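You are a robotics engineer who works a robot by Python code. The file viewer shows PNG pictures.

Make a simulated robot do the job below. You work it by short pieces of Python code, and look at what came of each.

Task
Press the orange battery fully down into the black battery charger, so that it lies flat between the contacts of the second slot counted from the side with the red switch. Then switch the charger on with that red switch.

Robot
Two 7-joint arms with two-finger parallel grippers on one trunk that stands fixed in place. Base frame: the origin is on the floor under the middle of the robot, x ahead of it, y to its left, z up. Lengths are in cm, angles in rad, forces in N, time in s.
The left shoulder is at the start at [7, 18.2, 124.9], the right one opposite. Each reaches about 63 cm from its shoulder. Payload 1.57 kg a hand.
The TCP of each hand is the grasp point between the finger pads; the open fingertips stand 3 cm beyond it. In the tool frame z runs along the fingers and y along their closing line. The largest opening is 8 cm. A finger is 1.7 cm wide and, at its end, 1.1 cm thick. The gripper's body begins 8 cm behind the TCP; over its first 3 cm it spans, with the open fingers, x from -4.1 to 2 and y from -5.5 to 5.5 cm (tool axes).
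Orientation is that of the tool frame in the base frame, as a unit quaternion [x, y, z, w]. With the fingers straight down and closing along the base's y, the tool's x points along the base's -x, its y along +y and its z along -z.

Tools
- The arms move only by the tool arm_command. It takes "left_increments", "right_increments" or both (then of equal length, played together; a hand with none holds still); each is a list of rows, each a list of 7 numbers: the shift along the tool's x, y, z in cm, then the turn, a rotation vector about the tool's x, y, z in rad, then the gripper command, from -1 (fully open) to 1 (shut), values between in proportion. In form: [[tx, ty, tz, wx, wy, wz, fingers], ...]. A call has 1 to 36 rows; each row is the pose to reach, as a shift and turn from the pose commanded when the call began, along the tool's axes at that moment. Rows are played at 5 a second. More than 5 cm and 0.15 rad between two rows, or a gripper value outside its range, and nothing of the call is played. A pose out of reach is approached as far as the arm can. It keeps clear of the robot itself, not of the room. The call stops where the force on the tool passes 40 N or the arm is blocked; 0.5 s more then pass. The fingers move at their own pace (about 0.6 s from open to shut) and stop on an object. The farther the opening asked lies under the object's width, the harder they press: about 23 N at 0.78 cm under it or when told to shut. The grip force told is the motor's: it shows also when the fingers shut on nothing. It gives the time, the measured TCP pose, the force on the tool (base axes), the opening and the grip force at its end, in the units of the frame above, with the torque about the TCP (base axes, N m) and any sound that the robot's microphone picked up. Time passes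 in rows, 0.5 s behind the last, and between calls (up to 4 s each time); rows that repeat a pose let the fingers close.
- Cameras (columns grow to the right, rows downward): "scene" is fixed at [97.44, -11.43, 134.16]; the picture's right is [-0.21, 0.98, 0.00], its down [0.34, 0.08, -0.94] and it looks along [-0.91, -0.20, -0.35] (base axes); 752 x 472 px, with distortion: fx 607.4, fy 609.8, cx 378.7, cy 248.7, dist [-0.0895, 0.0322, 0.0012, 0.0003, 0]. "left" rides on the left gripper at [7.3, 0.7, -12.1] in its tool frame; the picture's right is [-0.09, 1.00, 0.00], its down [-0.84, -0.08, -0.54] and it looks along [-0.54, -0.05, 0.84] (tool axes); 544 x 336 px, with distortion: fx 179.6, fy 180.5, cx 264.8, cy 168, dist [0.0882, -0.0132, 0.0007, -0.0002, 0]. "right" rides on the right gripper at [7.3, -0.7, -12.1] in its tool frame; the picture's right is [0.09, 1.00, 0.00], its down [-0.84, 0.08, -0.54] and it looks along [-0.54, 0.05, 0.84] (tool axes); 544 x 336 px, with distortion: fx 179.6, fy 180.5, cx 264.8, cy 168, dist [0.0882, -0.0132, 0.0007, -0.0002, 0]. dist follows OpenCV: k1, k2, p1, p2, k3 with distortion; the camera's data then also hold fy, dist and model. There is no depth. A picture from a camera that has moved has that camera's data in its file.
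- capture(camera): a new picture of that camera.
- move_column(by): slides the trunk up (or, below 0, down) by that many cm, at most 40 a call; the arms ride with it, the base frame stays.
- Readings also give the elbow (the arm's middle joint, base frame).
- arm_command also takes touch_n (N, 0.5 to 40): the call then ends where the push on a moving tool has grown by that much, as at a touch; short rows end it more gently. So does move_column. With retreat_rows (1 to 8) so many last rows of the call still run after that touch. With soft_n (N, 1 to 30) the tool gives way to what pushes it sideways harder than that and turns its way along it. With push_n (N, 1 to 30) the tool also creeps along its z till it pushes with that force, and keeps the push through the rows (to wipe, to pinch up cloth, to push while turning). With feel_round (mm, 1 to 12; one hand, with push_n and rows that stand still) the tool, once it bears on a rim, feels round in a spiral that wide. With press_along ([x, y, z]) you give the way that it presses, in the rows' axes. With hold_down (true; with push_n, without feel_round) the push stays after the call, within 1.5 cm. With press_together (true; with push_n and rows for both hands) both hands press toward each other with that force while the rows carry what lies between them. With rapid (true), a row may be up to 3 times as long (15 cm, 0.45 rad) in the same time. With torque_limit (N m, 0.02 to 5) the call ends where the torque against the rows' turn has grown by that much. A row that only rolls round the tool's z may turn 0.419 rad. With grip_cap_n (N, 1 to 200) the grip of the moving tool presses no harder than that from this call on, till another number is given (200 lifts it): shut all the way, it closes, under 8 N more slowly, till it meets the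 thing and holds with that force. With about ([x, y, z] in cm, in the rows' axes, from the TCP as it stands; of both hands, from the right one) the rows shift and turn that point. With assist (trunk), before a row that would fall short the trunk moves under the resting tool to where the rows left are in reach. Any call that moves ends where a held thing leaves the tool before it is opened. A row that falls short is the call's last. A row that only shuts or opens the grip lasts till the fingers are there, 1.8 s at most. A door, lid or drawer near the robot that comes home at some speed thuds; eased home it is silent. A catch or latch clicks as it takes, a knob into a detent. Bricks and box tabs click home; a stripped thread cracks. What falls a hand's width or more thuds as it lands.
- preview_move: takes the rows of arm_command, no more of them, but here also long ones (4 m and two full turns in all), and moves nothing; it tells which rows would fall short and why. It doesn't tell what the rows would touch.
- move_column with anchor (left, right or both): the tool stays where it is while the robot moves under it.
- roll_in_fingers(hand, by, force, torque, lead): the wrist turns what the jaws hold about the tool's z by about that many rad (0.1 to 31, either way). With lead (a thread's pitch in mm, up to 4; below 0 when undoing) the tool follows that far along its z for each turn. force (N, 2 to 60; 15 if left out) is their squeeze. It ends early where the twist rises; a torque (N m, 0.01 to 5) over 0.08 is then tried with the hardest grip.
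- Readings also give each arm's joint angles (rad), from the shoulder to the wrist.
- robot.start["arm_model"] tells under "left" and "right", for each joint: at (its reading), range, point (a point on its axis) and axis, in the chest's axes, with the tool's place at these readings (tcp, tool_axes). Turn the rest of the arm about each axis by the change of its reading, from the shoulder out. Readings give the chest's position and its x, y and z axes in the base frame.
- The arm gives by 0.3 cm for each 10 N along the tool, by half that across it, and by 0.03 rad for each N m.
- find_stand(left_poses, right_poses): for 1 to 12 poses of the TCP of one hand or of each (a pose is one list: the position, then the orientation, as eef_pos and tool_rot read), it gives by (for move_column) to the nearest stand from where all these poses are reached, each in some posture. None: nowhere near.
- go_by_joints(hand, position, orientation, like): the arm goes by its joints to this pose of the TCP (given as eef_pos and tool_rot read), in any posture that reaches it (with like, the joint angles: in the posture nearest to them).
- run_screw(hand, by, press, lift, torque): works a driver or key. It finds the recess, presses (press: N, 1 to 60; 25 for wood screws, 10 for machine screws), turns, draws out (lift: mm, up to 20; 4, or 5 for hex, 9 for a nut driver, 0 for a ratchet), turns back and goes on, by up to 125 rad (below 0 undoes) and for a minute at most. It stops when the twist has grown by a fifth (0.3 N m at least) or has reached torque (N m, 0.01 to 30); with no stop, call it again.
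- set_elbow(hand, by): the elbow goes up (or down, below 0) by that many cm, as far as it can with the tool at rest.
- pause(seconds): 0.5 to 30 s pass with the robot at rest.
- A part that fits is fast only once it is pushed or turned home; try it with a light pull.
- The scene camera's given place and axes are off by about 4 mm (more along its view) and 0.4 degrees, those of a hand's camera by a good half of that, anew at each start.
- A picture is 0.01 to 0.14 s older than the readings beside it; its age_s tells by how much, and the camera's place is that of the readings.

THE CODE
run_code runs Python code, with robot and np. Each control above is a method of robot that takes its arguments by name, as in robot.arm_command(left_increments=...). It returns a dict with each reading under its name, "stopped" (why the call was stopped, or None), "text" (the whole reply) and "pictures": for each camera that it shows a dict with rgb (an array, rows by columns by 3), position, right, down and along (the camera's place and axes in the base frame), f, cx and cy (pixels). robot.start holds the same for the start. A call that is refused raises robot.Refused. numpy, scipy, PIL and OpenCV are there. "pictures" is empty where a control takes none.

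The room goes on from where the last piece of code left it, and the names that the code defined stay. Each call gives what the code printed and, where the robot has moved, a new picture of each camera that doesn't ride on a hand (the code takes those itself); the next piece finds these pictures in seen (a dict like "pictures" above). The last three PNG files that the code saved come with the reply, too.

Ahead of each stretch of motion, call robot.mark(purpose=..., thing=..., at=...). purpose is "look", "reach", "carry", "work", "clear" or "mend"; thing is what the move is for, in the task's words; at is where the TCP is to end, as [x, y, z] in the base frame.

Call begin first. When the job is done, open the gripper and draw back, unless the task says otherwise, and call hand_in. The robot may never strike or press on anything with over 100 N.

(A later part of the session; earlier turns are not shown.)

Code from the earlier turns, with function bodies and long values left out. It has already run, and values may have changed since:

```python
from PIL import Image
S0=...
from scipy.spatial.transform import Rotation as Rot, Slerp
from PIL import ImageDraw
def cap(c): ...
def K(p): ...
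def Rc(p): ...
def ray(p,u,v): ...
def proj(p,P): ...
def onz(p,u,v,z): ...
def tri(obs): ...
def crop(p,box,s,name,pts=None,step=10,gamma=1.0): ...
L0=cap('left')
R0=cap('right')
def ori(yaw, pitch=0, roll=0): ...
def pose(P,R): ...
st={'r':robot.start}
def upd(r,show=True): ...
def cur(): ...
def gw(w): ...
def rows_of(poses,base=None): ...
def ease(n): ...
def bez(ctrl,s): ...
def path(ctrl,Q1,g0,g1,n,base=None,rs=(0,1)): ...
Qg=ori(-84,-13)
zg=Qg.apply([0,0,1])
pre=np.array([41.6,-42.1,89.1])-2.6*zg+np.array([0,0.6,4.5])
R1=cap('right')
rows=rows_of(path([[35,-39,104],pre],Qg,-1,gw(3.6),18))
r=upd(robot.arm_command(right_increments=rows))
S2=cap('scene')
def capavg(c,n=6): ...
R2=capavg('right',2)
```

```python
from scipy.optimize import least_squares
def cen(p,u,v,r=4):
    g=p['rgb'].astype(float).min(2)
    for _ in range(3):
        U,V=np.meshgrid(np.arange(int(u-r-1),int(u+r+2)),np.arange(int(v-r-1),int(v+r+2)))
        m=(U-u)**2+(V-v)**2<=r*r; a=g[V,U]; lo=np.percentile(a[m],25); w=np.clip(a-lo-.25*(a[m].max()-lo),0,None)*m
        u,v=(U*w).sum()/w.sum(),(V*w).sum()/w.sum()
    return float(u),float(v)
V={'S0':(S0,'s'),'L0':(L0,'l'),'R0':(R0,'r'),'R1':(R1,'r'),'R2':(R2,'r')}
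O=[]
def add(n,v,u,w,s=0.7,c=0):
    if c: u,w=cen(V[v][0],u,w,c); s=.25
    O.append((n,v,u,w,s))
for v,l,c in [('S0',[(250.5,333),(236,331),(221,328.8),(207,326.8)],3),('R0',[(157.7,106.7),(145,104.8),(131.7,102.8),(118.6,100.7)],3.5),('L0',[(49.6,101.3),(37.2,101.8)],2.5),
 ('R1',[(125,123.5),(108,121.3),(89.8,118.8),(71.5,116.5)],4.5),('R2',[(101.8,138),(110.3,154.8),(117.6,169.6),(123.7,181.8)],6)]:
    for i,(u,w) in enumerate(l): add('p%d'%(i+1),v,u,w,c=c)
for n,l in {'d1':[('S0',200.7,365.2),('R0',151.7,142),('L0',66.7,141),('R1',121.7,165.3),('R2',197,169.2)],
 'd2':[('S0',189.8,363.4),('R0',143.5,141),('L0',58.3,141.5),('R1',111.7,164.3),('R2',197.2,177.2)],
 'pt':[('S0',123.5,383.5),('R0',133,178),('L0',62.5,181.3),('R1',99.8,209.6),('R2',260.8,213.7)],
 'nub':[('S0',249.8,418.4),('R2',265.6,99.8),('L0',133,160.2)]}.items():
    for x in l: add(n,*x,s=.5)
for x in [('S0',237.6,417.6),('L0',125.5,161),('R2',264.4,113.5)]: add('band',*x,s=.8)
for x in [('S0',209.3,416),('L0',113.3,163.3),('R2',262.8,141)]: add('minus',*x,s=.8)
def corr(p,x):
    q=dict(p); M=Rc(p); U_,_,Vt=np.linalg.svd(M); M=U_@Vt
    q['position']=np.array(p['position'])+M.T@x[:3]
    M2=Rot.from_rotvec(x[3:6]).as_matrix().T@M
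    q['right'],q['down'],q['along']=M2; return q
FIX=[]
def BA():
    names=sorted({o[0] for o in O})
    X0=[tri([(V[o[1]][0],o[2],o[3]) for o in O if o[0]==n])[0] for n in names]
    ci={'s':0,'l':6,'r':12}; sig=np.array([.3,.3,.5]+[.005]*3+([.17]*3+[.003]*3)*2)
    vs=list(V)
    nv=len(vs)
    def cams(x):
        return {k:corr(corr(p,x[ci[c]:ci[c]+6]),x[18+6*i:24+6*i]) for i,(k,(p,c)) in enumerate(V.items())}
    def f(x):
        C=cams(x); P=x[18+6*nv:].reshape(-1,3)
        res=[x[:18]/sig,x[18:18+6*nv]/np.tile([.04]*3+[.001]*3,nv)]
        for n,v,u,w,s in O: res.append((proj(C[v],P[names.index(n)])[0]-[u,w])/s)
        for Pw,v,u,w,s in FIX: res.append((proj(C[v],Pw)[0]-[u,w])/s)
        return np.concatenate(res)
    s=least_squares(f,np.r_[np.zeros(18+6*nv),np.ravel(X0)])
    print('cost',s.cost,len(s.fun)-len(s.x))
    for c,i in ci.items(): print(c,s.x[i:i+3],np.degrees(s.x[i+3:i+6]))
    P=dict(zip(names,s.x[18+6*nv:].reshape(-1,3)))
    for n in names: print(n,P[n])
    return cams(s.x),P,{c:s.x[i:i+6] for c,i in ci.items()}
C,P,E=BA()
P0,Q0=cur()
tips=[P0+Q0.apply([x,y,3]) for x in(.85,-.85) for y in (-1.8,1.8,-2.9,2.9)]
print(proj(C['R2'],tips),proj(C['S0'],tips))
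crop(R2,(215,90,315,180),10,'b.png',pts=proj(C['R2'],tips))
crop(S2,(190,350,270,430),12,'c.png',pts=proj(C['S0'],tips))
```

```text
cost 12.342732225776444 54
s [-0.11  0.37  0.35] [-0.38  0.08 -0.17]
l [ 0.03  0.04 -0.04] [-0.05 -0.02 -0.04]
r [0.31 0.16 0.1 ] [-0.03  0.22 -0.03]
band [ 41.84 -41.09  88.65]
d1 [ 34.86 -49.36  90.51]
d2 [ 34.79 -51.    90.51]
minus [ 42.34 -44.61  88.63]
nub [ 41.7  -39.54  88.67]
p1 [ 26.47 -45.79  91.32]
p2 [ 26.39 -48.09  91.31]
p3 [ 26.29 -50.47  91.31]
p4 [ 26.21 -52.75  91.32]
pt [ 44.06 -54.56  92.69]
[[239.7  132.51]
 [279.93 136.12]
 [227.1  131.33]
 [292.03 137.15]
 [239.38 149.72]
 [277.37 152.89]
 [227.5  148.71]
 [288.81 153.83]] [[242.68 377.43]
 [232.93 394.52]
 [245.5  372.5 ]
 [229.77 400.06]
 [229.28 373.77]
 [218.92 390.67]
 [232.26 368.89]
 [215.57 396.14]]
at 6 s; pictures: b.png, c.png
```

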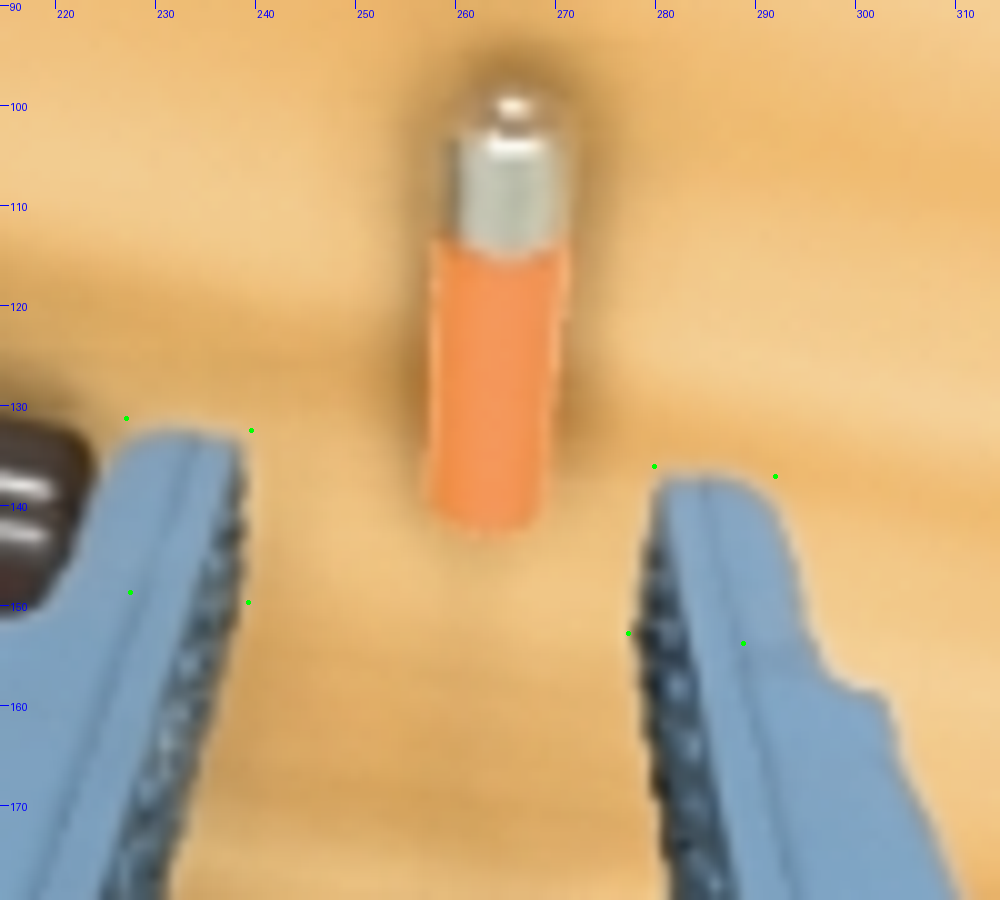

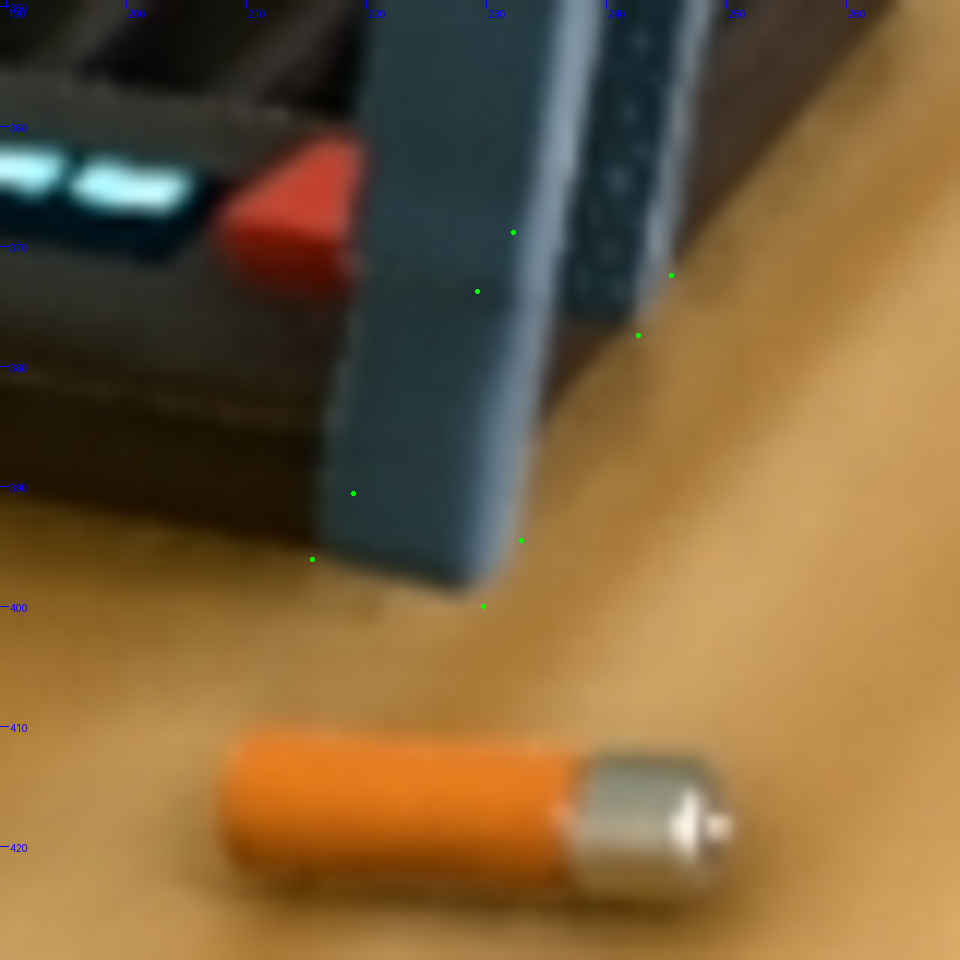

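```python
def frame():
    global Oc,Uc,Wc
    d=P['p1']-P['p4']; d[2]=0; Wc=d/np.linalg.norm(d); Uc=np.cross(Wc,[0,0,1]); Oc=(P['p1']+P['p2']+P['p3']+P['p4'])/4+d/6; Oc[2]=0
    print('frame',Oc,np.degrees(np.arctan2(Uc[1],Uc[0])),'pitch',np.linalg.norm(d)/3)
frame()
def toC(X): X=np.array(X)-Oc; return np.array([X@Uc,X@Wc,X[2]])
def frC(u,w,z): return Oc+u*Uc+w*Wc+np.array([0,0,z])
def T(n,*l):
    X,e=tri([(C[v],u,w) for v,u,w in l]); print(n,toC(X),e); return X
T('c1',('R2',118,134.5),('S0',248.3,340.5))
T('c3',('R2',130.6,166.2),('S0',218.7,337))
T('c4',('R2',135.6,178.2),('S0',204.5,335))
T('c3top',('R2',129.3,168),('S0',218.5,334.5),('R0',135,107),('R1',94.5,124))
T('div12 end',('R2',176.2,151.5),('R1',132.8,155.3),('R0',160.4,133.5),('S0',223.5,360))
T('div23 end',('R2',178,164.7),('R1',118,154),('R0',149,132),('S0',208.5,358))
T('div34 end',('R2',180.3,177),('R1',102.5,152),('R0',137.7,131),('S0',194,356))
T('sw back y+',('R2',187.3,149.3),('R1',142,164.5),('S0',227,362),('R0',167,140.7))
T('sw back y-',('R2',187.7,160),('R1',130.7,164),('S0',216,360.7),('R0',159,140.3))
T('sw front y+',('R2',209,156),('R1',142.5,177.3),('S0',219,369.6),('R0',167.5,151.7))
T('sw front y-',('R1',132.7,177),('S0',207.3,368),('R0',160.3,151.2),('L0',76.5,149))
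T('corner bottom',('S0',224.5,396),('L0',102,145.5),('R2',222.5,132.5),('R1',158,171))
def wire(p,cam,box,s,name,lines,gamma=.6):
    crop(p,box,s,name,gamma=gamma); im=Image.open(name); d=ImageDraw.Draw(im)
    for col,l in lines:
        q=(proj(cam,l)-box[:2]+.5)*s
        d.line([tuple(x) for x in q],fill=col)
    im.save(name)
def rect(u0,u1,w0,w1,z): return [frC(u0,w0,z),frC(u1,w0,z),frC(u1,w1,z),frC(u0,w1,z),frC(u0,w0,z)]
for n,v,u,w,z in [('deck edge','R2',177.5,150,90.5),('deck edge','R1',125,155,90.5),('deck edge','S0',202,357.3,90.5),('block edge','R2',118,157,91.3),('block edge','R1',112,126.5,91.3)]:
    print(n,v,toC(onz(C[v],u,w,z)))
```

```text
frame [ 26.38 -48.12   0.  ] -2.1576957445205105 pitch 2.32094677077648
c1 [ 1.03  2.47 90.63] [0.06, 0.06]
c3 [ 0.85 -2.39 90.44] [0.02, 0.02]
c4 [ 0.84 -4.71 90.42] [0.02, 0.02]
c3top [ 0.9  -2.33 90.85] [0.03, 0.02, 0.05, 0.06]
div12 end [ 6.24  1.25 90.31] [0.04, 0.02, 0.02, 0.04]
div23 end [ 6.24 -1.04 90.29] [0.09, 0.06, 0.06, 0.01]
div34 end [ 6.28 -3.35 90.29] [0.04, 0.07, 0.08, 0.07]
sw back y+ [ 7.62  2.62 90.93] [0.11, 0.14, 0.15, 0.1]
sw back y- [ 7.66  0.97 91.  ] [0.02, 0.02, 0.04, 0.04]
sw front y+ [10.08  2.64 91.43] [0.04, 0.03, 0.08, 0.05]
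sw front y- [10.13  1.04 91.46] [0.07, 0.06, 0.01, 0.06]
corner bottom [10.89  3.56 88.07] [0.03, 0.07, 0.08, 0.05]
deck edge R2 [ 6.5   1.77 90.5 ]
deck edge R1 [ 6.23  0.16 90.5 ]
deck edge S0 [ 6.63 -1.8  90.5 ]
block edge R2 [ 0.63 -0.12 91.3 ]
block edge R1 [ 0.72  0.3  91.3 ]
at 6 s; pictures: none, as the robot has not moved
```

```python
Bc=np.array([42.02,-42.1,88.66])
Qg=ori(-82.8,-10); zg=Qg.apply([0,0,1])
G=Bc-2.68*zg
robot.mark(purpose='reach',thing='orange battery',at=list(map(float,G)))
CMD=(pre,ori(-84,-13))
rows=rows_of(path([G+[0,0,2],G],Qg,gw(3.6),gw(3.0),9,base=CMD),base=CMD)
t=robot.preview_move(right_increments=rows)['text'];print(t,G)
if 'every row' in t:
    r=upd(robot.arm_command(right_increments=rows,touch_n=6))
    CMD=(G,Qg)
    R3=cap('right');S3=cap('scene')
    P0,Q0=cur(); h=r['right_grip_width']/2
    tips=[P0+Q0.apply([x,y,3]) for x in(.85,-.85) for y in (-h,h)]+[P['nub'],P['minus']]
    crop(R3,(215,80,315,180),9,'b.png',pts=proj(corr(R3,E['r']),tips))
    crop(S3,(190,370,270,450),12,'c.png',pts=proj(C['S0'],tips))
    crop(R3,(10,90,230,220),6,'a.png',gamma=.6)
```

```text
every row is in reach [ 41.96 -41.64  91.3 ]
t 9.0 stop None pos [41.95, -41.67, 91.29] rot [0.658, 0.748, -0.059, 0.064] F [0.4, 0.2, 0.1] T [0.0, -0.02, 0.0] w 3.01 0.0
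at 9 s; pictures: scene, b.png, c.png, a.png
```

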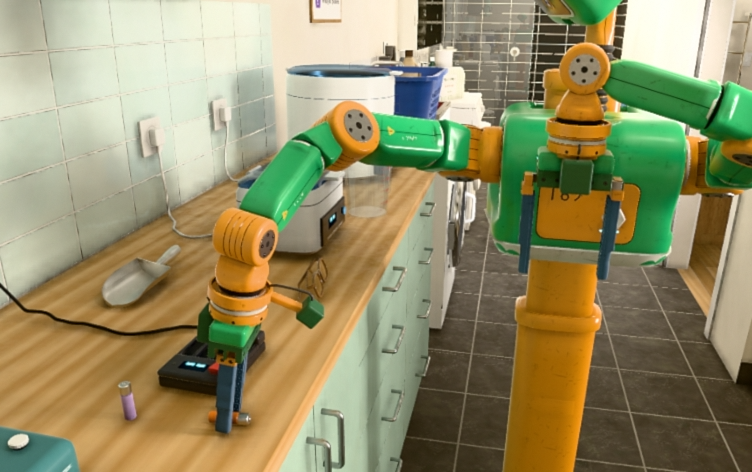

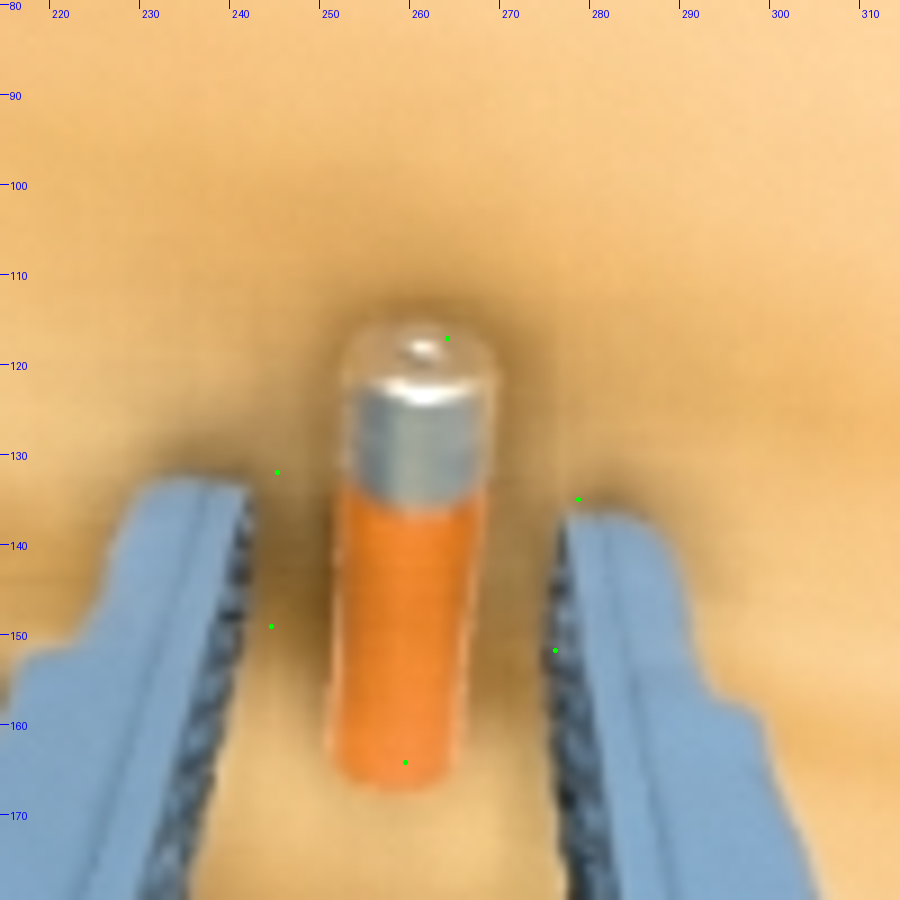

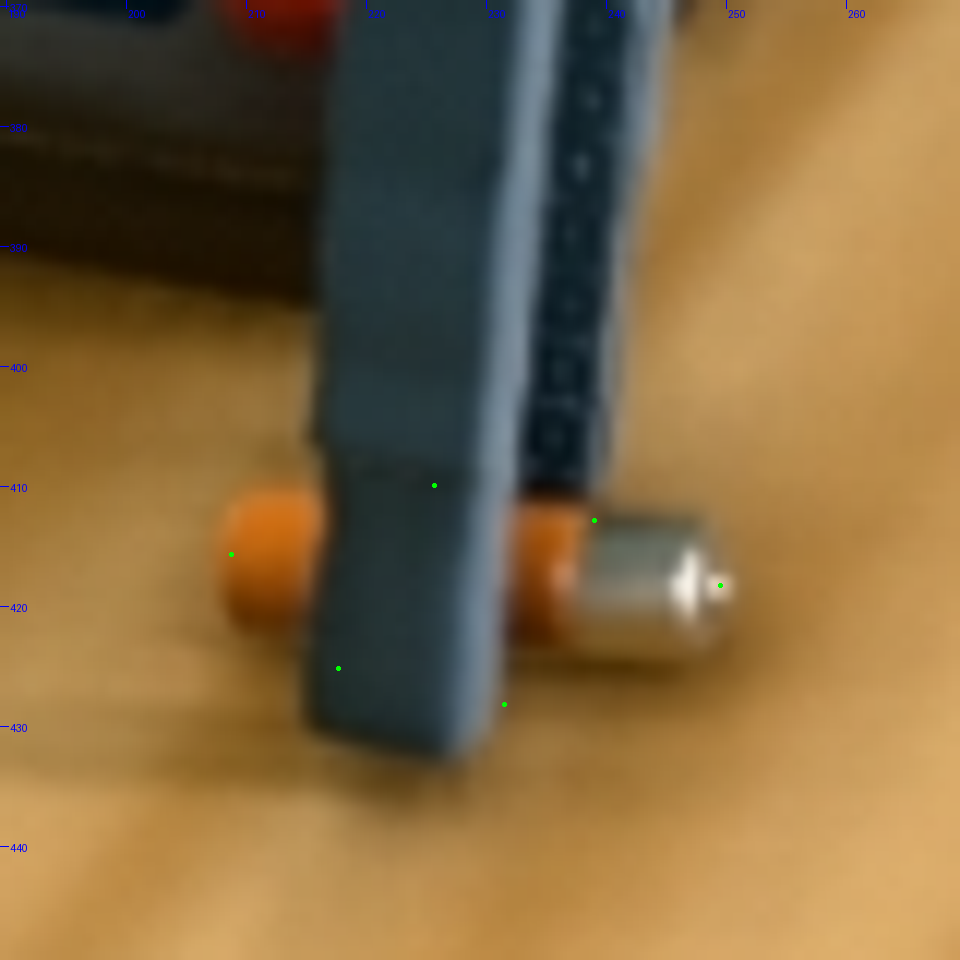

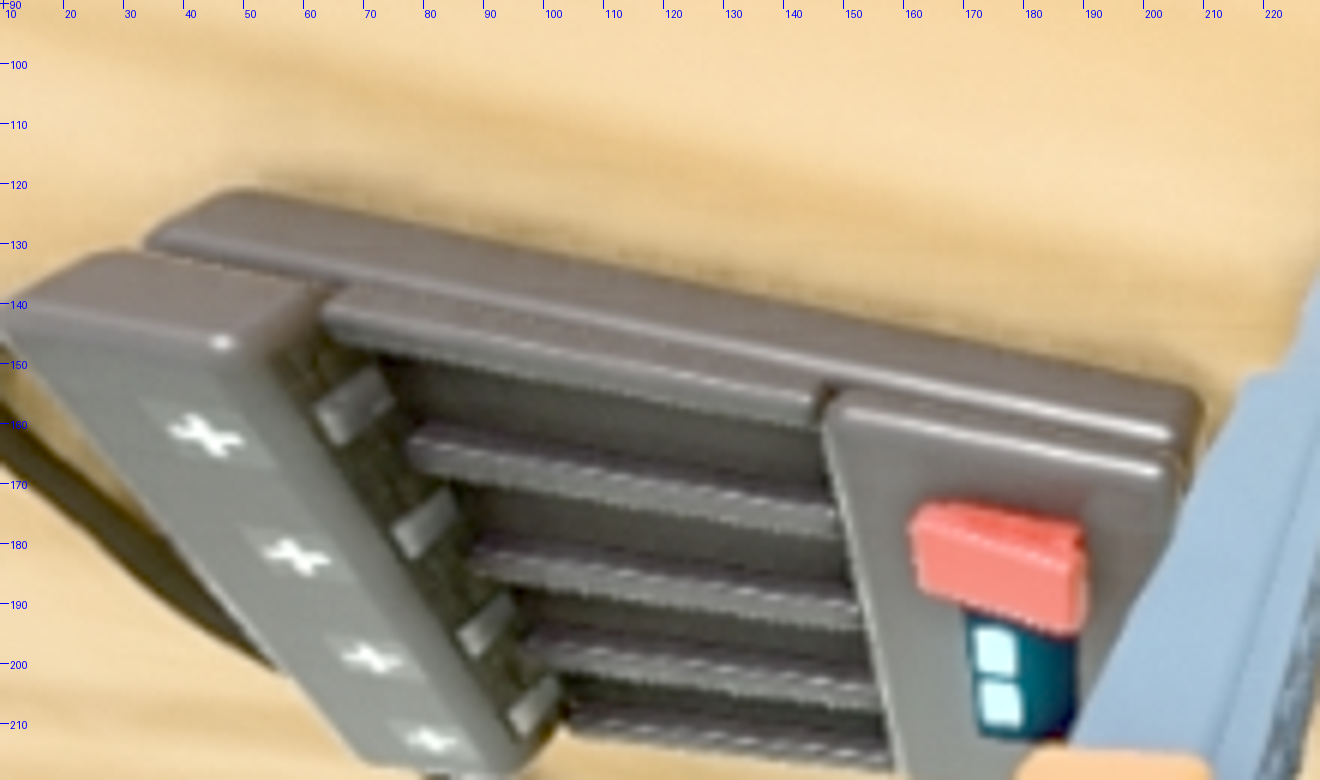

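```python
r3=st['r']
r=upd(robot.arm_command(right_increments=[[0,0,0,0,0,0,1]]))
R4=cap('right');S4=cap('scene')
crop(R4,(215,90,315,180),9,'b.png')
crop(S4,(190,370,270,450),12,'c.png')
for p_,rr in [(R0,robot.start),(R3,r3),(R4,r)]:
    Pp=np.array(rr['right_eef_pos']);Qq=Rot.from_quat(rr['right_tool_rot'])
    print(Qq.inv().apply(p_['position']-Pp),Qq.inv().apply(Rc(p_)).round(4).tolist(),proj(p_,Pp+Qq.apply([.85,0,3])))
V['R3']=(R3,'r')
for i,(u,w) in enumerate([(43.8,162),(58.6,182),(71.5,198.8),(81.5,212.7)]): add('p%d'%(i+1),'R3',u,w,c=[7.5,7,6.5,5.5][i])
add('d1','R3',175.5,197.8,.5);add('d2','R3',176.3,206.7,.5);add('nub','R3',261.4,118,.5);add('band','R3',260.3,132.5,.8);add('minus','R3',258,163.3,.8)
C,P,E=BA();frame()
```

```text
t 9.6 stop None pos [41.94, -41.85, 91.35] rot [0.658, 0.748, -0.056, 0.065] F [-0.7, -0.4, 0.9] T [-0.01, 0.01, 0.03] w 1.3 22.8
[  7.2   -0.68 -12.21] [[0.0935, 0.9956, 0.0015], [-0.8368, 0.0795, -0.5417], [-0.5394, 0.0494, 0.8405]] [[265.92 136.  ]]
[  7.19  -0.71 -12.23] [[0.0934, 0.9956, 0.001], [-0.8363, 0.0789, -0.5425], [-0.5402, 0.05, 0.84]] [[266.23 135.65]]
[  7.33  -0.5  -12.02] [[0.0927, 0.9957, -0.0007], [-0.8383, 0.0777, -0.5396], [-0.5372, 0.0507, 0.8418]] [[263.54 138.55]]
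cost 19.38261156943804 72
s [-0.11  0.35  0.48] [-0.35  0.09 -0.17]
l [ 0.01  0.03 -0.04] [-0.03 -0.03 -0.04]
r [0.35 0.16 0.08] [-0.02  0.18 -0.04]
band [ 41.78 -41.01  88.7 ]
d1 [ 34.8 -49.3  90.6]
d2 [ 34.73 -50.94  90.59]
minus [ 42.28 -44.54  88.67]
nub [ 41.61 -39.55  88.74]
p1 [ 26.43 -45.75  91.39]
p2 [ 26.34 -48.04  91.39]
p3 [ 26.25 -50.42  91.39]
p4 [ 26.16 -52.69  91.39]
pt [ 43.99 -54.51  92.76]
frame [ 26.34 -48.07   0.  ] -2.22203802990694 pitch 2.3163661602816346
at 10 s; pictures: scene, b.png, c.png
```

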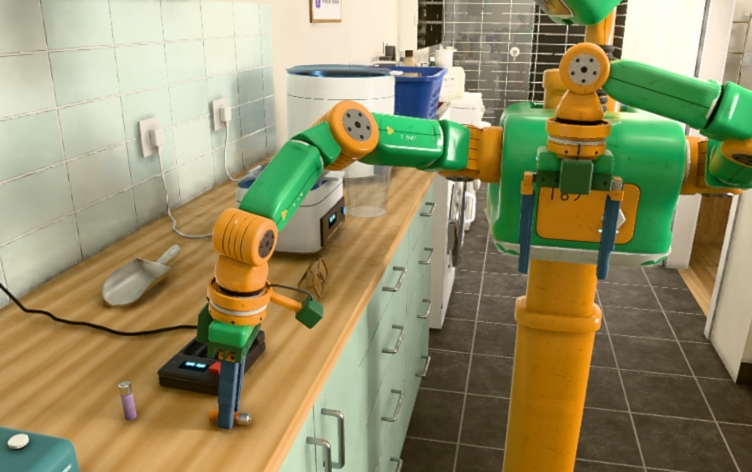

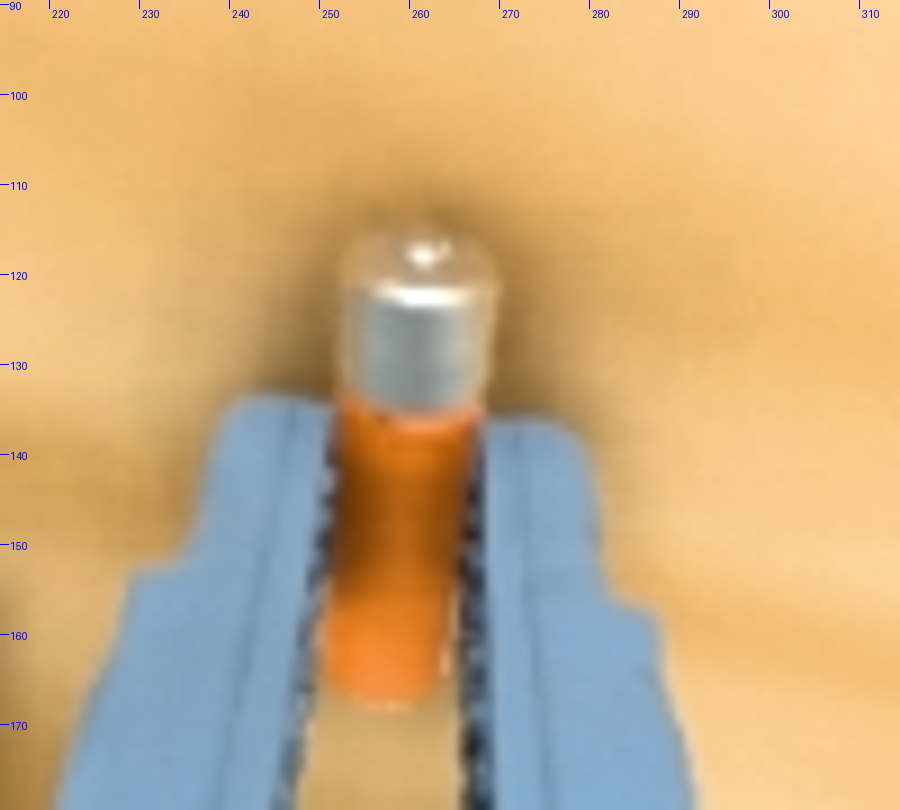

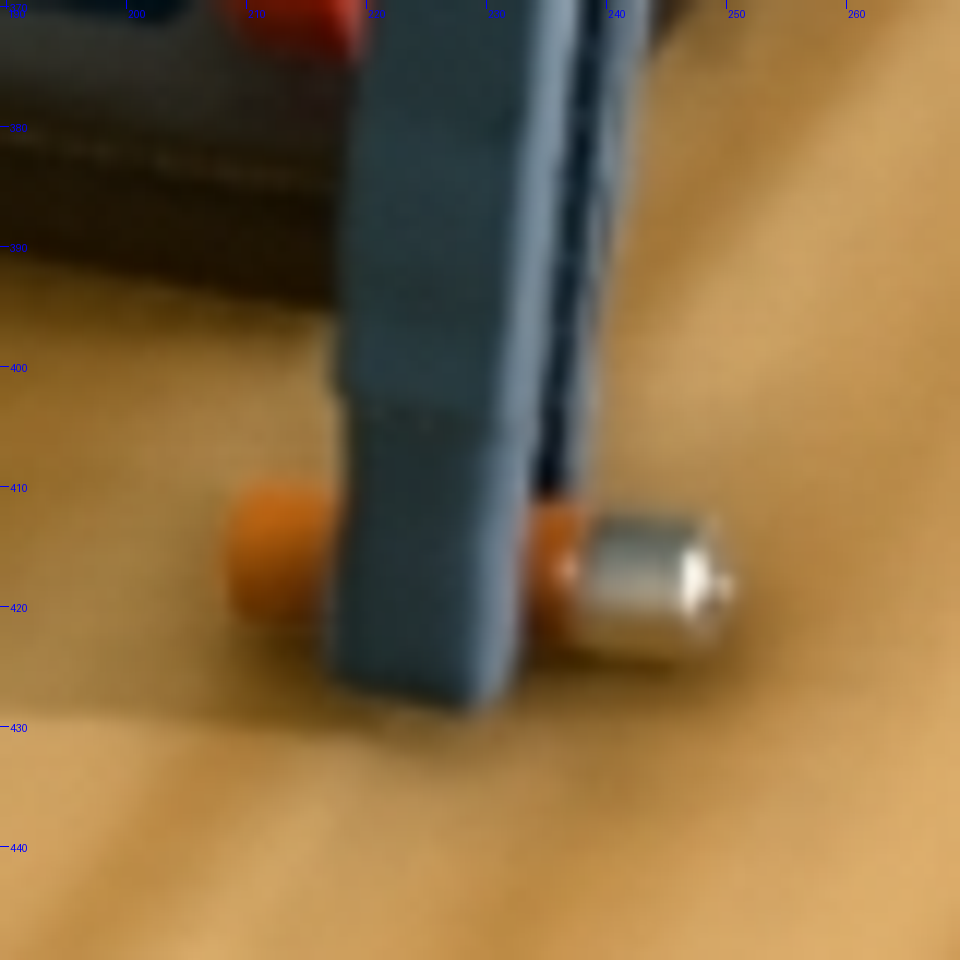

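```python
Qh=ori(-2.2,-10); zh=Qh.apply([0,0,1])
H=frC(3.6,0,92.9)-2.68*zh
ps=path([G+[0,0,6],G+[-2,-1,8],H+[3,1,3.5],H],Qh,1,1,22,base=CMD,rs=(.08,.95))
for p_,q_,g_ in ps[::2]: print(p_+q_.apply([0,0,2.68]))
rows=rows_of(ps,base=CMD)
t=robot.preview_move(right_increments=rows)['text'];print(t,H)
if 'every row' in t:
    robot.mark(purpose='carry',thing='orange battery',at=list(map(float,H)))
    r=upd(robot.arm_command(right_increments=rows)); r5=r
    CMD=(H,Qh)
    R5=cap('right');S5=cap('scene');L5=cap('left')
    crop(R5,(170,75,340,205),8,'a.png',gamma=.6)
    crop(S5,(150,290,280,410),8,'b.png',gamma=.6)
    print(proj(L5,[frC(0,0,91),frC(10,0,91)]))
    crop(L5,(0,80,110,200),8,'c.png',gamma=.6)
```

```text
[ 42.02 -42.1   88.8 ]
[ 41.99 -42.12  89.82]
[ 41.82 -42.22  91.42]
[ 41.3  -42.52  93.12]
[ 40.18 -43.15  94.51]
[ 38.39 -44.13  95.36]
[ 36.14 -45.34  95.56]
[ 33.82 -46.53  95.18]
[ 31.89 -47.44  94.41]
[ 30.61 -47.95  93.56]
[ 30.01 -48.18  92.98]
right hand would fall short: row 16, 17, 18, 19, 20, 21, 22 (row 16: joint 7 at its end (1 is at the shoulder); short by 0.5 cm and 0.035 rad; another posture of the arm reaches the last pose; with assist the robot looks for a place from which the rows are in reach) [ 29.47 -48.19  95.54]
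at 10 s; pictures: scene
```

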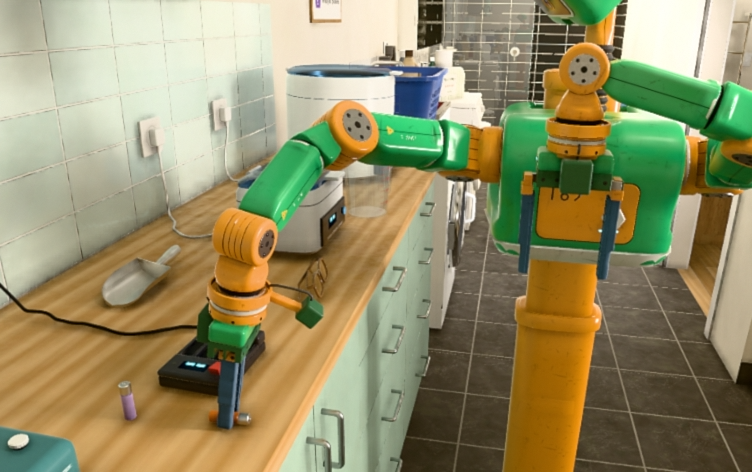

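```python
M=robot.start['arm_model']['right']
at=np.array(M['at']);rg=np.array(M['range']);pt=np.array(M['point']);ax=np.array(M['axis']);ax/=np.linalg.norm(ax,axis=1)[:,None]
def fk(q,dz=0):
    r=st['r'];Cp=np.array(r['chest position'])+[0,0,dz];Ca=np.array(r['chest axes']).T
    R=np.eye(3);t=np.zeros(3);js=[]
    for i in range(7):
        js.append(Cp+Ca@(R@pt[i]+t))
        Ri=Rot.from_rotvec(ax[i]*(q[i]-at[i])).as_matrix()
        t=t+R@(pt[i]-Ri@pt[i]);R=R@Ri
    return Cp+Ca@(R@M['tcp']+t),Rot.from_matrix(Ca@R@np.array(M['tool_axes']).T),js
q0=np.array(st['r']['right_joint angles']);print(q0,fk(q0)[0],fk(q0)[1].as_quat(),fk(q0)[2][3],st['r']['right_elbow'])
def ik(Pt,Qt,qi,ez,dz=0):
    def f(q):
        p,Q,js=fk(q,dz); return np.r_[p-Pt,20*(Q*Qt.inv()).as_rotvec(),.2*(js[3][2]-ez-dz)]
    s=least_squares(f,qi); return s.x,np.abs(s.fun[:6]).max(),fk(s.x,dz)[2][3]
for name,Pt,Qt in [('grasp',G,Qg),('hover',H,Qh),('down',H-[0,0,2.3],Qh)]:
    q=q0.copy();print(name)
    for ez in [124,122,120,118,116,114,112,110,108]:
        q,e,el=ik(Pt,Qt,q0,ez);print(ez,q,round(e,2),el,'OK' if np.all((q>rg[:,0])&(q<rg[:,1])) else 'lim')
```

```text
[-1.15  2.42  0.29  0.93 -0.81  1.03 -1.85] [ 41.81 -41.65  91.4 ] [ 0.66  0.75 -0.06  0.07] [ 23.42 -32.21 119.74] [23.19, -32.26, 119.84]
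grasp
124 [-1.13  2.66 -0.21  0.95 -0.18  0.9  -2.12] 0.14 [ 25.44 -28.8  120.97] lim
122 [-1.15  2.66 -0.21  0.93 -0.18  0.91 -2.12] 0.06 [ 25.5  -28.83 120.72] lim
120 [-1.15  2.5   0.14  0.91 -0.63  1.   -1.93] 0.0 [ 24.19 -31.16 120.  ] lim
118 [-1.26  2.31  0.66  0.91 -1.13  1.16 -1.77] 0.0 [ 22.67 -33.5  118.  ] lim
116 [-1.42  2.22  1.08  0.91 -1.44  1.31 -1.72] 0.0 [ 21.95 -34.48 116.  ] lim
114 [-1.62  2.19  1.5   0.91 -1.7   1.44 -1.72] 0.0 [ 21.58 -34.82 114.  ] lim
112 [-1.82  2.2   1.92  0.91 -1.95  1.56 -1.76] 0.0 [ 21.51 -34.66 112.  ] lim
110 [-1.99  2.27  2.32  0.91 -2.21  1.68 -1.82] 0.0 [ 21.73 -33.97 110.  ] lim
108 [-2.12  2.39  2.74  0.91 -2.55  1.79 -1.94] 0.0 [ 22.39 -32.52 108.  ] lim
hover
124 [-0.1   2.07 -0.55  1.39 -0.8   0.95 -3.62] 0.0 [  9.98 -38.06 124.  ] lim
122 [ 0.07  1.95 -0.53  1.39 -1.02  1.07 -3.51] 0.0 [  8.61 -39.01 122.  ] lim
120 [ 0.26  1.85 -0.56  1.39 -1.2   1.18 -3.45] 0.0 [  7.76 -39.64 120.  ] lim
118 [ 0.54  1.76 -0.69  1.39 -1.34  1.29 -3.41] 0.0 [  7.28 -40.03 118.  ] lim
116 [ 1.1   1.69 -1.11  1.39 -1.48  1.41 -3.39] 0.0 [  7.12 -40.22 116.  ] lim
114 [-1.07  1.46  1.2   1.39 -1.6   1.52 -3.39] 0.0 [  7.24 -40.23 114.  ] lim
112 [-0.44  1.39  0.72  1.39 -1.74  1.64 -3.4 ] 0.0 [  7.67 -40.06 112.  ] lim
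110 [-0.13  1.3   0.56  1.39 -1.88  1.76 -3.43] 0.0 [  8.44 -39.67 110.  ] lim
108 [ 0.08  1.19  0.53  1.39 -2.05  1.88 -3.48] 0.0 [  9.64 -39.   108.  ] lim
down
124 [-0.26  2.1  -0.57  1.39 -0.65  0.82 -3.71] 0.0 [ 11.53 -37.78 124.  ] lim
122 [-0.07  1.96 -0.53  1.39 -0.94  0.94 -3.55] 0.0 [  9.62 -38.92 122.  ] lim
120 [ 0.13  1.85 -0.56  1.39 -1.14  1.06 -3.47] 0.0 [  8.41 -39.61 120.  ] lim
118 [ 0.42  1.76 -0.69  1.39 -1.3   1.17 -3.42] 0.0 [  7.65 -40.02 118.  ] lim
116 [ 0.99  1.69 -1.11  1.39 -1.44  1.29 -3.4 ] 0.0 [  7.23 -40.22 116.  ] lim
114 [-1.2   1.46  1.21  1.39 -1.57  1.4  -3.39] 0.0 [  7.11 -40.23 114.  ] lim
112 [-0.57  1.4   0.73  1.39 -1.7   1.52 -3.4 ] 0.0 [  7.28 -40.06 112.  ] lim
110 [-0.27  1.31  0.57  1.39 -1.83  1.63 -3.42] 0.0 [  7.76 -39.7  110.  ] lim
108 [-0.07  1.2   0.53  1.39 -1.98  1.75 -3.46] 0.0 [  8.62 -39.1  108.  ] lim
at 10 s; pictures: none, as the robot has not moved
```

```python
n=36
inc=np.r_[.12,.4,.75,np.ones(30),.8,.5,.2]; a=np.cumsum(inc)/inc.sum()
l0=(Qg*ori(-82.8).inv()).as_rotvec(); l1=(Qh*ori(-2.2).inv()).as_rotvec()
inc2=np.r_[.25,.55,.85,np.ones(27),.9,.8,.65,.5,.35,.15]; sp=np.cumsum(inc2)/inc2.sum()
ps=[]
for ai,s in zip(a,sp):
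    Q=Rot.from_rotvec(l0+(l1-l0)*ai)*ori(-82.8+ai*(-362.2+82.8))
    ps.append((bez([G,G+[0,0,7],G+[-4,-2,7.5],H+[2.5,1,3],H],s),Q,1))
print(max((b[1]*c[1].inv()).magnitude() for b,c in zip(ps,ps[1:])))
rows=rows_of(ps,base=CMD)
# keep the rotation vector continuous past half a turn
prev=np.zeros(3)
for row in rows:
    v=np.array(row[3:6]);nv=np.linalg.norm(v);alt=v*(1-2*np.pi/nv)
    if np.linalg.norm(alt-prev)<np.linalg.norm(v-prev): v=alt
    row[3:6]=list(map(float,v));prev=v
print(np.array(rows)[::3])
t=robot.preview_move(right_increments=rows)['text'];print(t,H)
if 'every row' in t:
    robot.mark(purpose='carry',thing='orange battery',at=list(map(float,H)))
    r=upd(robot.arm_command(right_increments=rows)); r5=r
    print(r['right_joint angles'],r['right_elbow'])
    CMD=(H,Qh)
    R5=cap('right');S5=cap('scene');L5=cap('left')
    crop(R5,(170,75,340,205),8,'a.png',gamma=.6)
    crop(S5,(150,290,280,410),8,'b.png',gamma=.6)
    print(proj(L5,[frC(0,0,91),frC(10,0,91)]))
    crop(L5,(0,80,110,200),8,'c.png',gamma=.6)
```

```text
0.14942391049367587
[[ -0.04  -0.    -0.21  -0.     0.     0.02   1.  ]
 [ -0.42  -0.17  -2.02  -0.01   0.01   0.34   1.  ]
 [ -0.93  -0.74  -3.74  -0.02   0.03   0.79   1.  ]
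 [ -1.5   -1.67  -4.95  -0.02   0.06   1.23   1.  ]
 [ -2.11  -2.89  -5.72  -0.     0.09   1.68   1.  ]
 [ -2.76  -4.35  -6.12   0.02   0.12   2.13   1.  ]
 [ -3.41  -5.96  -6.22   0.06   0.15   2.57   1.  ]
 [ -4.06  -7.66  -6.05   0.13   0.17   3.02   1.  ]
 [ -4.65  -9.35  -5.64   0.21   0.18   3.46   1.  ]
 [ -5.14 -10.94  -5.     0.34   0.18   3.9    1.  ]
 [ -5.47 -12.29  -4.18   0.52   0.14   4.33   1.  ]
 [ -5.58 -13.04  -3.51   0.77   0.04   4.71   1.  ]]
every row is in reach [ 29.47 -48.19  95.54]
t 17.1 stop None pos [29.28, -48.1, 95.59] rot [0.019, 0.996, -0.004, 0.085] F [0.2, 0.3, -0.2] T [0.01, 0.01, -0.01] w 1.3 23.6
[-0.499, 2.421, -0.782, 1.419, 0.093, 0.771, 2.105] [15.86, -33.66, 127.38]
[[-34.07 118.47]
 [ 20.81 174.5 ]]
at 17 s; pictures: scene, a.png, b.png, c.png
```

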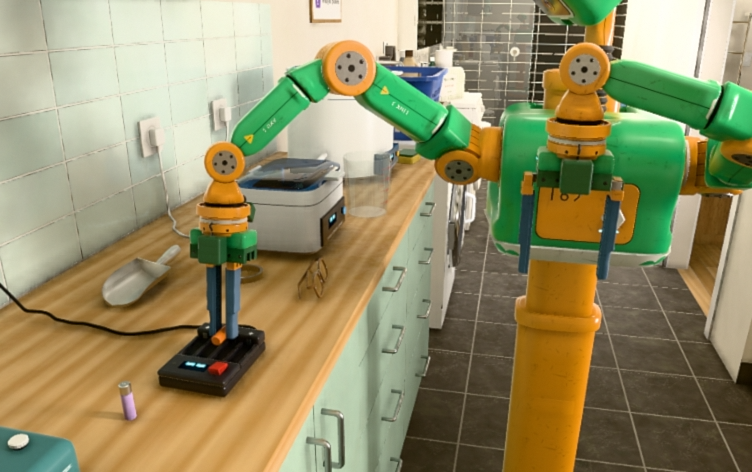

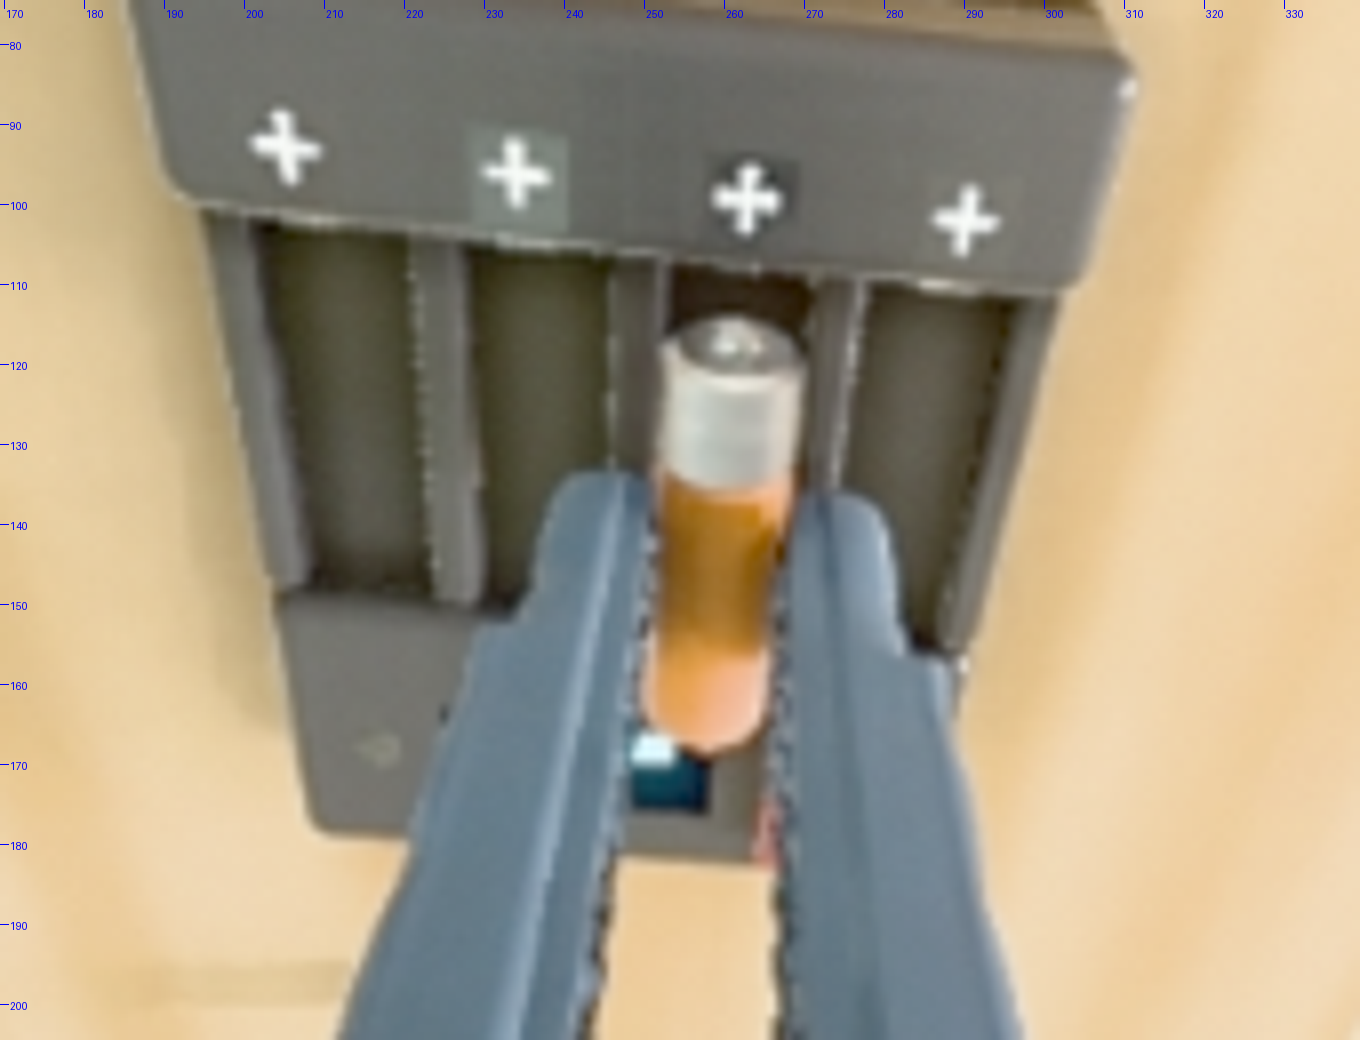

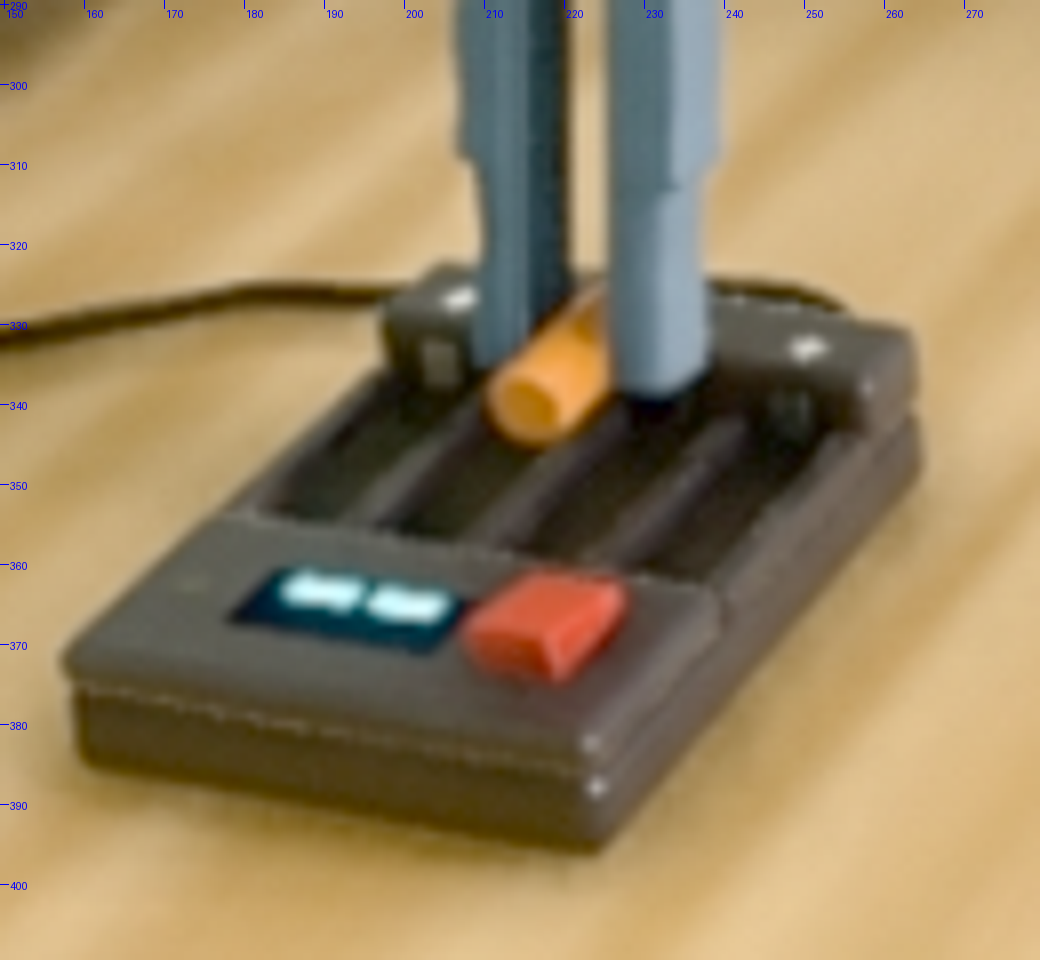

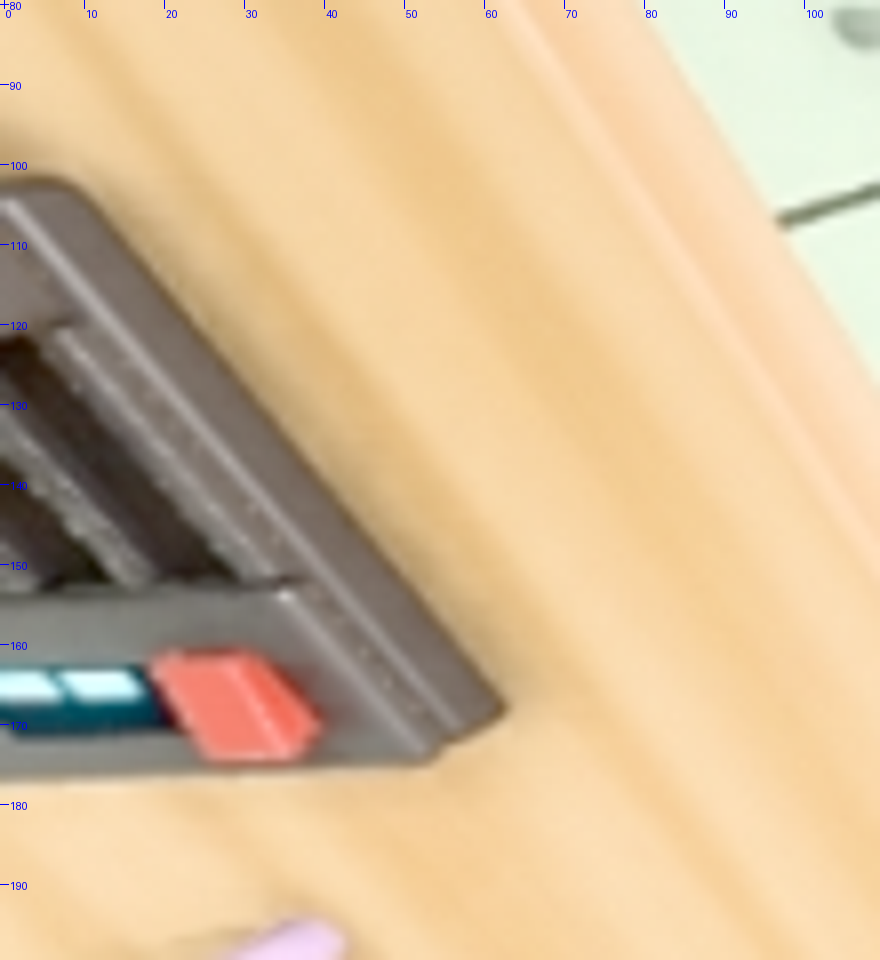

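```python
V['R5']=(R5,'r')
for i,(u,w) in enumerate([(290.3,102),(262.8,99.3),(234.2,96),(205.2,92.8)]): add('p%d'%(i+1),'R5',u,w,c=5.8)
C,P,E=BA();frame()
def incam(c,X): return Rc(c)@(X-c['position'])
def outcam(c,x): return c['position']+Rc(c).T@x
nubc=incam(C['R3'],P['nub']);minc=incam(C['R3'],P['minus'])
print('nub',toC(outcam(C['R5'],nubc)),'minus',toC(outcam(C['R5'],minc)))
T('minus',('R5',257.8,164.3),('S0',215.8,340.2))
T('div34 end',('R5',226.5,149.5),('R2',180.3,177),('R3',155.5,205),('S0',194,356))
T('c3top',('R5',236.5,104.5),('R3',87.5,196.5),('S0',218.5,334.5))
T('c1top',('R5',287.5,110),('R3',63.8,160.5))
T('c4top',('R5',210.5,102),('R3',95.3,210.5),('S0',204,332.7))
T('c4bot',('R3',101.5,204),('S0',205,337.7))
T('c3bot',('R3',94,190),('S0',219.2,339.8))
for n,v,u,w,z in [('deck edge','R5',215,149.5,90.5),('wall foot','R5',215,146,89.8),('deck edge','R3',151.5,180,90.55),('block edge','R5',276,109,91.3),('div','R5',252.6,110,90.35),('div','R5',271,112,90.35),('div','R5',245.6,110,90.35),('div','R5',277.3,112,90.35)]:
    print(n,v,toC(onz(C[v],u,w,z)))
T('sw back y+',('R3',161.3,175.5),('R2',187.3,149.3),('R1',141,164.5),('S0',227,362.5))
T('sw back y-',('R3',162.3,187.3),('R2',187.7,160),('R1',130.7,164),('S0',216,360.7))
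T('sw front y+',('R3',189.5,183.5),('R1',142.5,177.3),('S0',219,369.6))
T('sw front y-',('R3',188.5,195.5),('R1',132.7,177),('S0',207.3,368))
lines=[('lime',rect(.9,6.35,-.9+k*2.32,.9+k*2.32,90.35)) for k in(-2,-1,0,1)]+[('red',rect(.9,6.35,-.9+k*2.32,.9+k*2.32,89.8)) for k in(-2,1)]
wire(R5,C['R5'],(170,75,340,205),8,'a.png',lines)
wire(R3,C['R3'],(10,110,230,220),6,'b.png',lines)
```

```text
cost 20.22164504831104 80
s [-0.13  0.37  0.43] [-0.36  0.1  -0.16]
l [ 0.03  0.02 -0.05] [-0.03 -0.03 -0.03]
r [0.37 0.16 0.09] [ 0.    0.17 -0.02]
band [ 41.8  -41.02  88.66]
d1 [ 34.8  -49.33  90.55]
d2 [ 34.73 -50.97  90.54]
minus [ 42.29 -44.56  88.63]
nub [ 41.63 -39.56  88.7 ]
p1 [ 26.42 -45.77  91.35]
p2 [ 26.34 -48.06  91.34]
p3 [ 26.24 -50.43  91.34]
p4 [ 26.16 -52.72  91.34]
pt [ 44.   -54.54  92.72]
frame [ 26.33 -48.09   0.  ] -2.195473420770853 pitch 2.3171854033545327
nub [ 0.87  0.05 92.78] minus [ 5.91  0.06 92.68]
minus [ 5.71  0.06 92.95] [0.01, 0.01]
div34 end [ 6.24 -3.38 90.24] [0.12, 0.02, 0.07, 0.07]
c3top [ 0.9  -2.28 90.89] [0.07, 0.01, 0.05]
c1top [ 0.87  2.3  90.89] [0.03, 0.03]
c4top [ 0.95 -4.54 90.91] [0.11, 0.06, 0.11]
c4bot [ 0.93 -4.61 90.09] [0.04, 0.04]
c3bot [ 0.91 -2.31 90.06] [0.02, 0.02]
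deck edge R5 [ 6.27 -4.67 90.5 ]
wall foot R5 [ 6.33 -4.83 89.8 ]
deck edge R3 [ 6.59  1.25 90.55]
block edge R5 [ 0.72  1.21 91.3 ]
div R5 [ 1.46 -0.83 90.35]
div R5 [ 1.47  0.88 90.35]
div R5 [ 1.53 -1.47 90.35]
div R5 [ 1.42  1.46 90.35]
sw back y+ [ 7.67  2.57 90.96] [0.03, 0.05, 0.06, 0.08]
sw back y- [ 7.67  0.98 91.02] [0.05, 0.02, 0.01, 0.05]
sw front y+ [10.09  2.68 91.44] [0.06, 0.07, 0.05]
sw front y- [10.12  1.06 91.49] [0.06, 0.08, 0.06]
at 17 s; pictures: a.png, b.png
```

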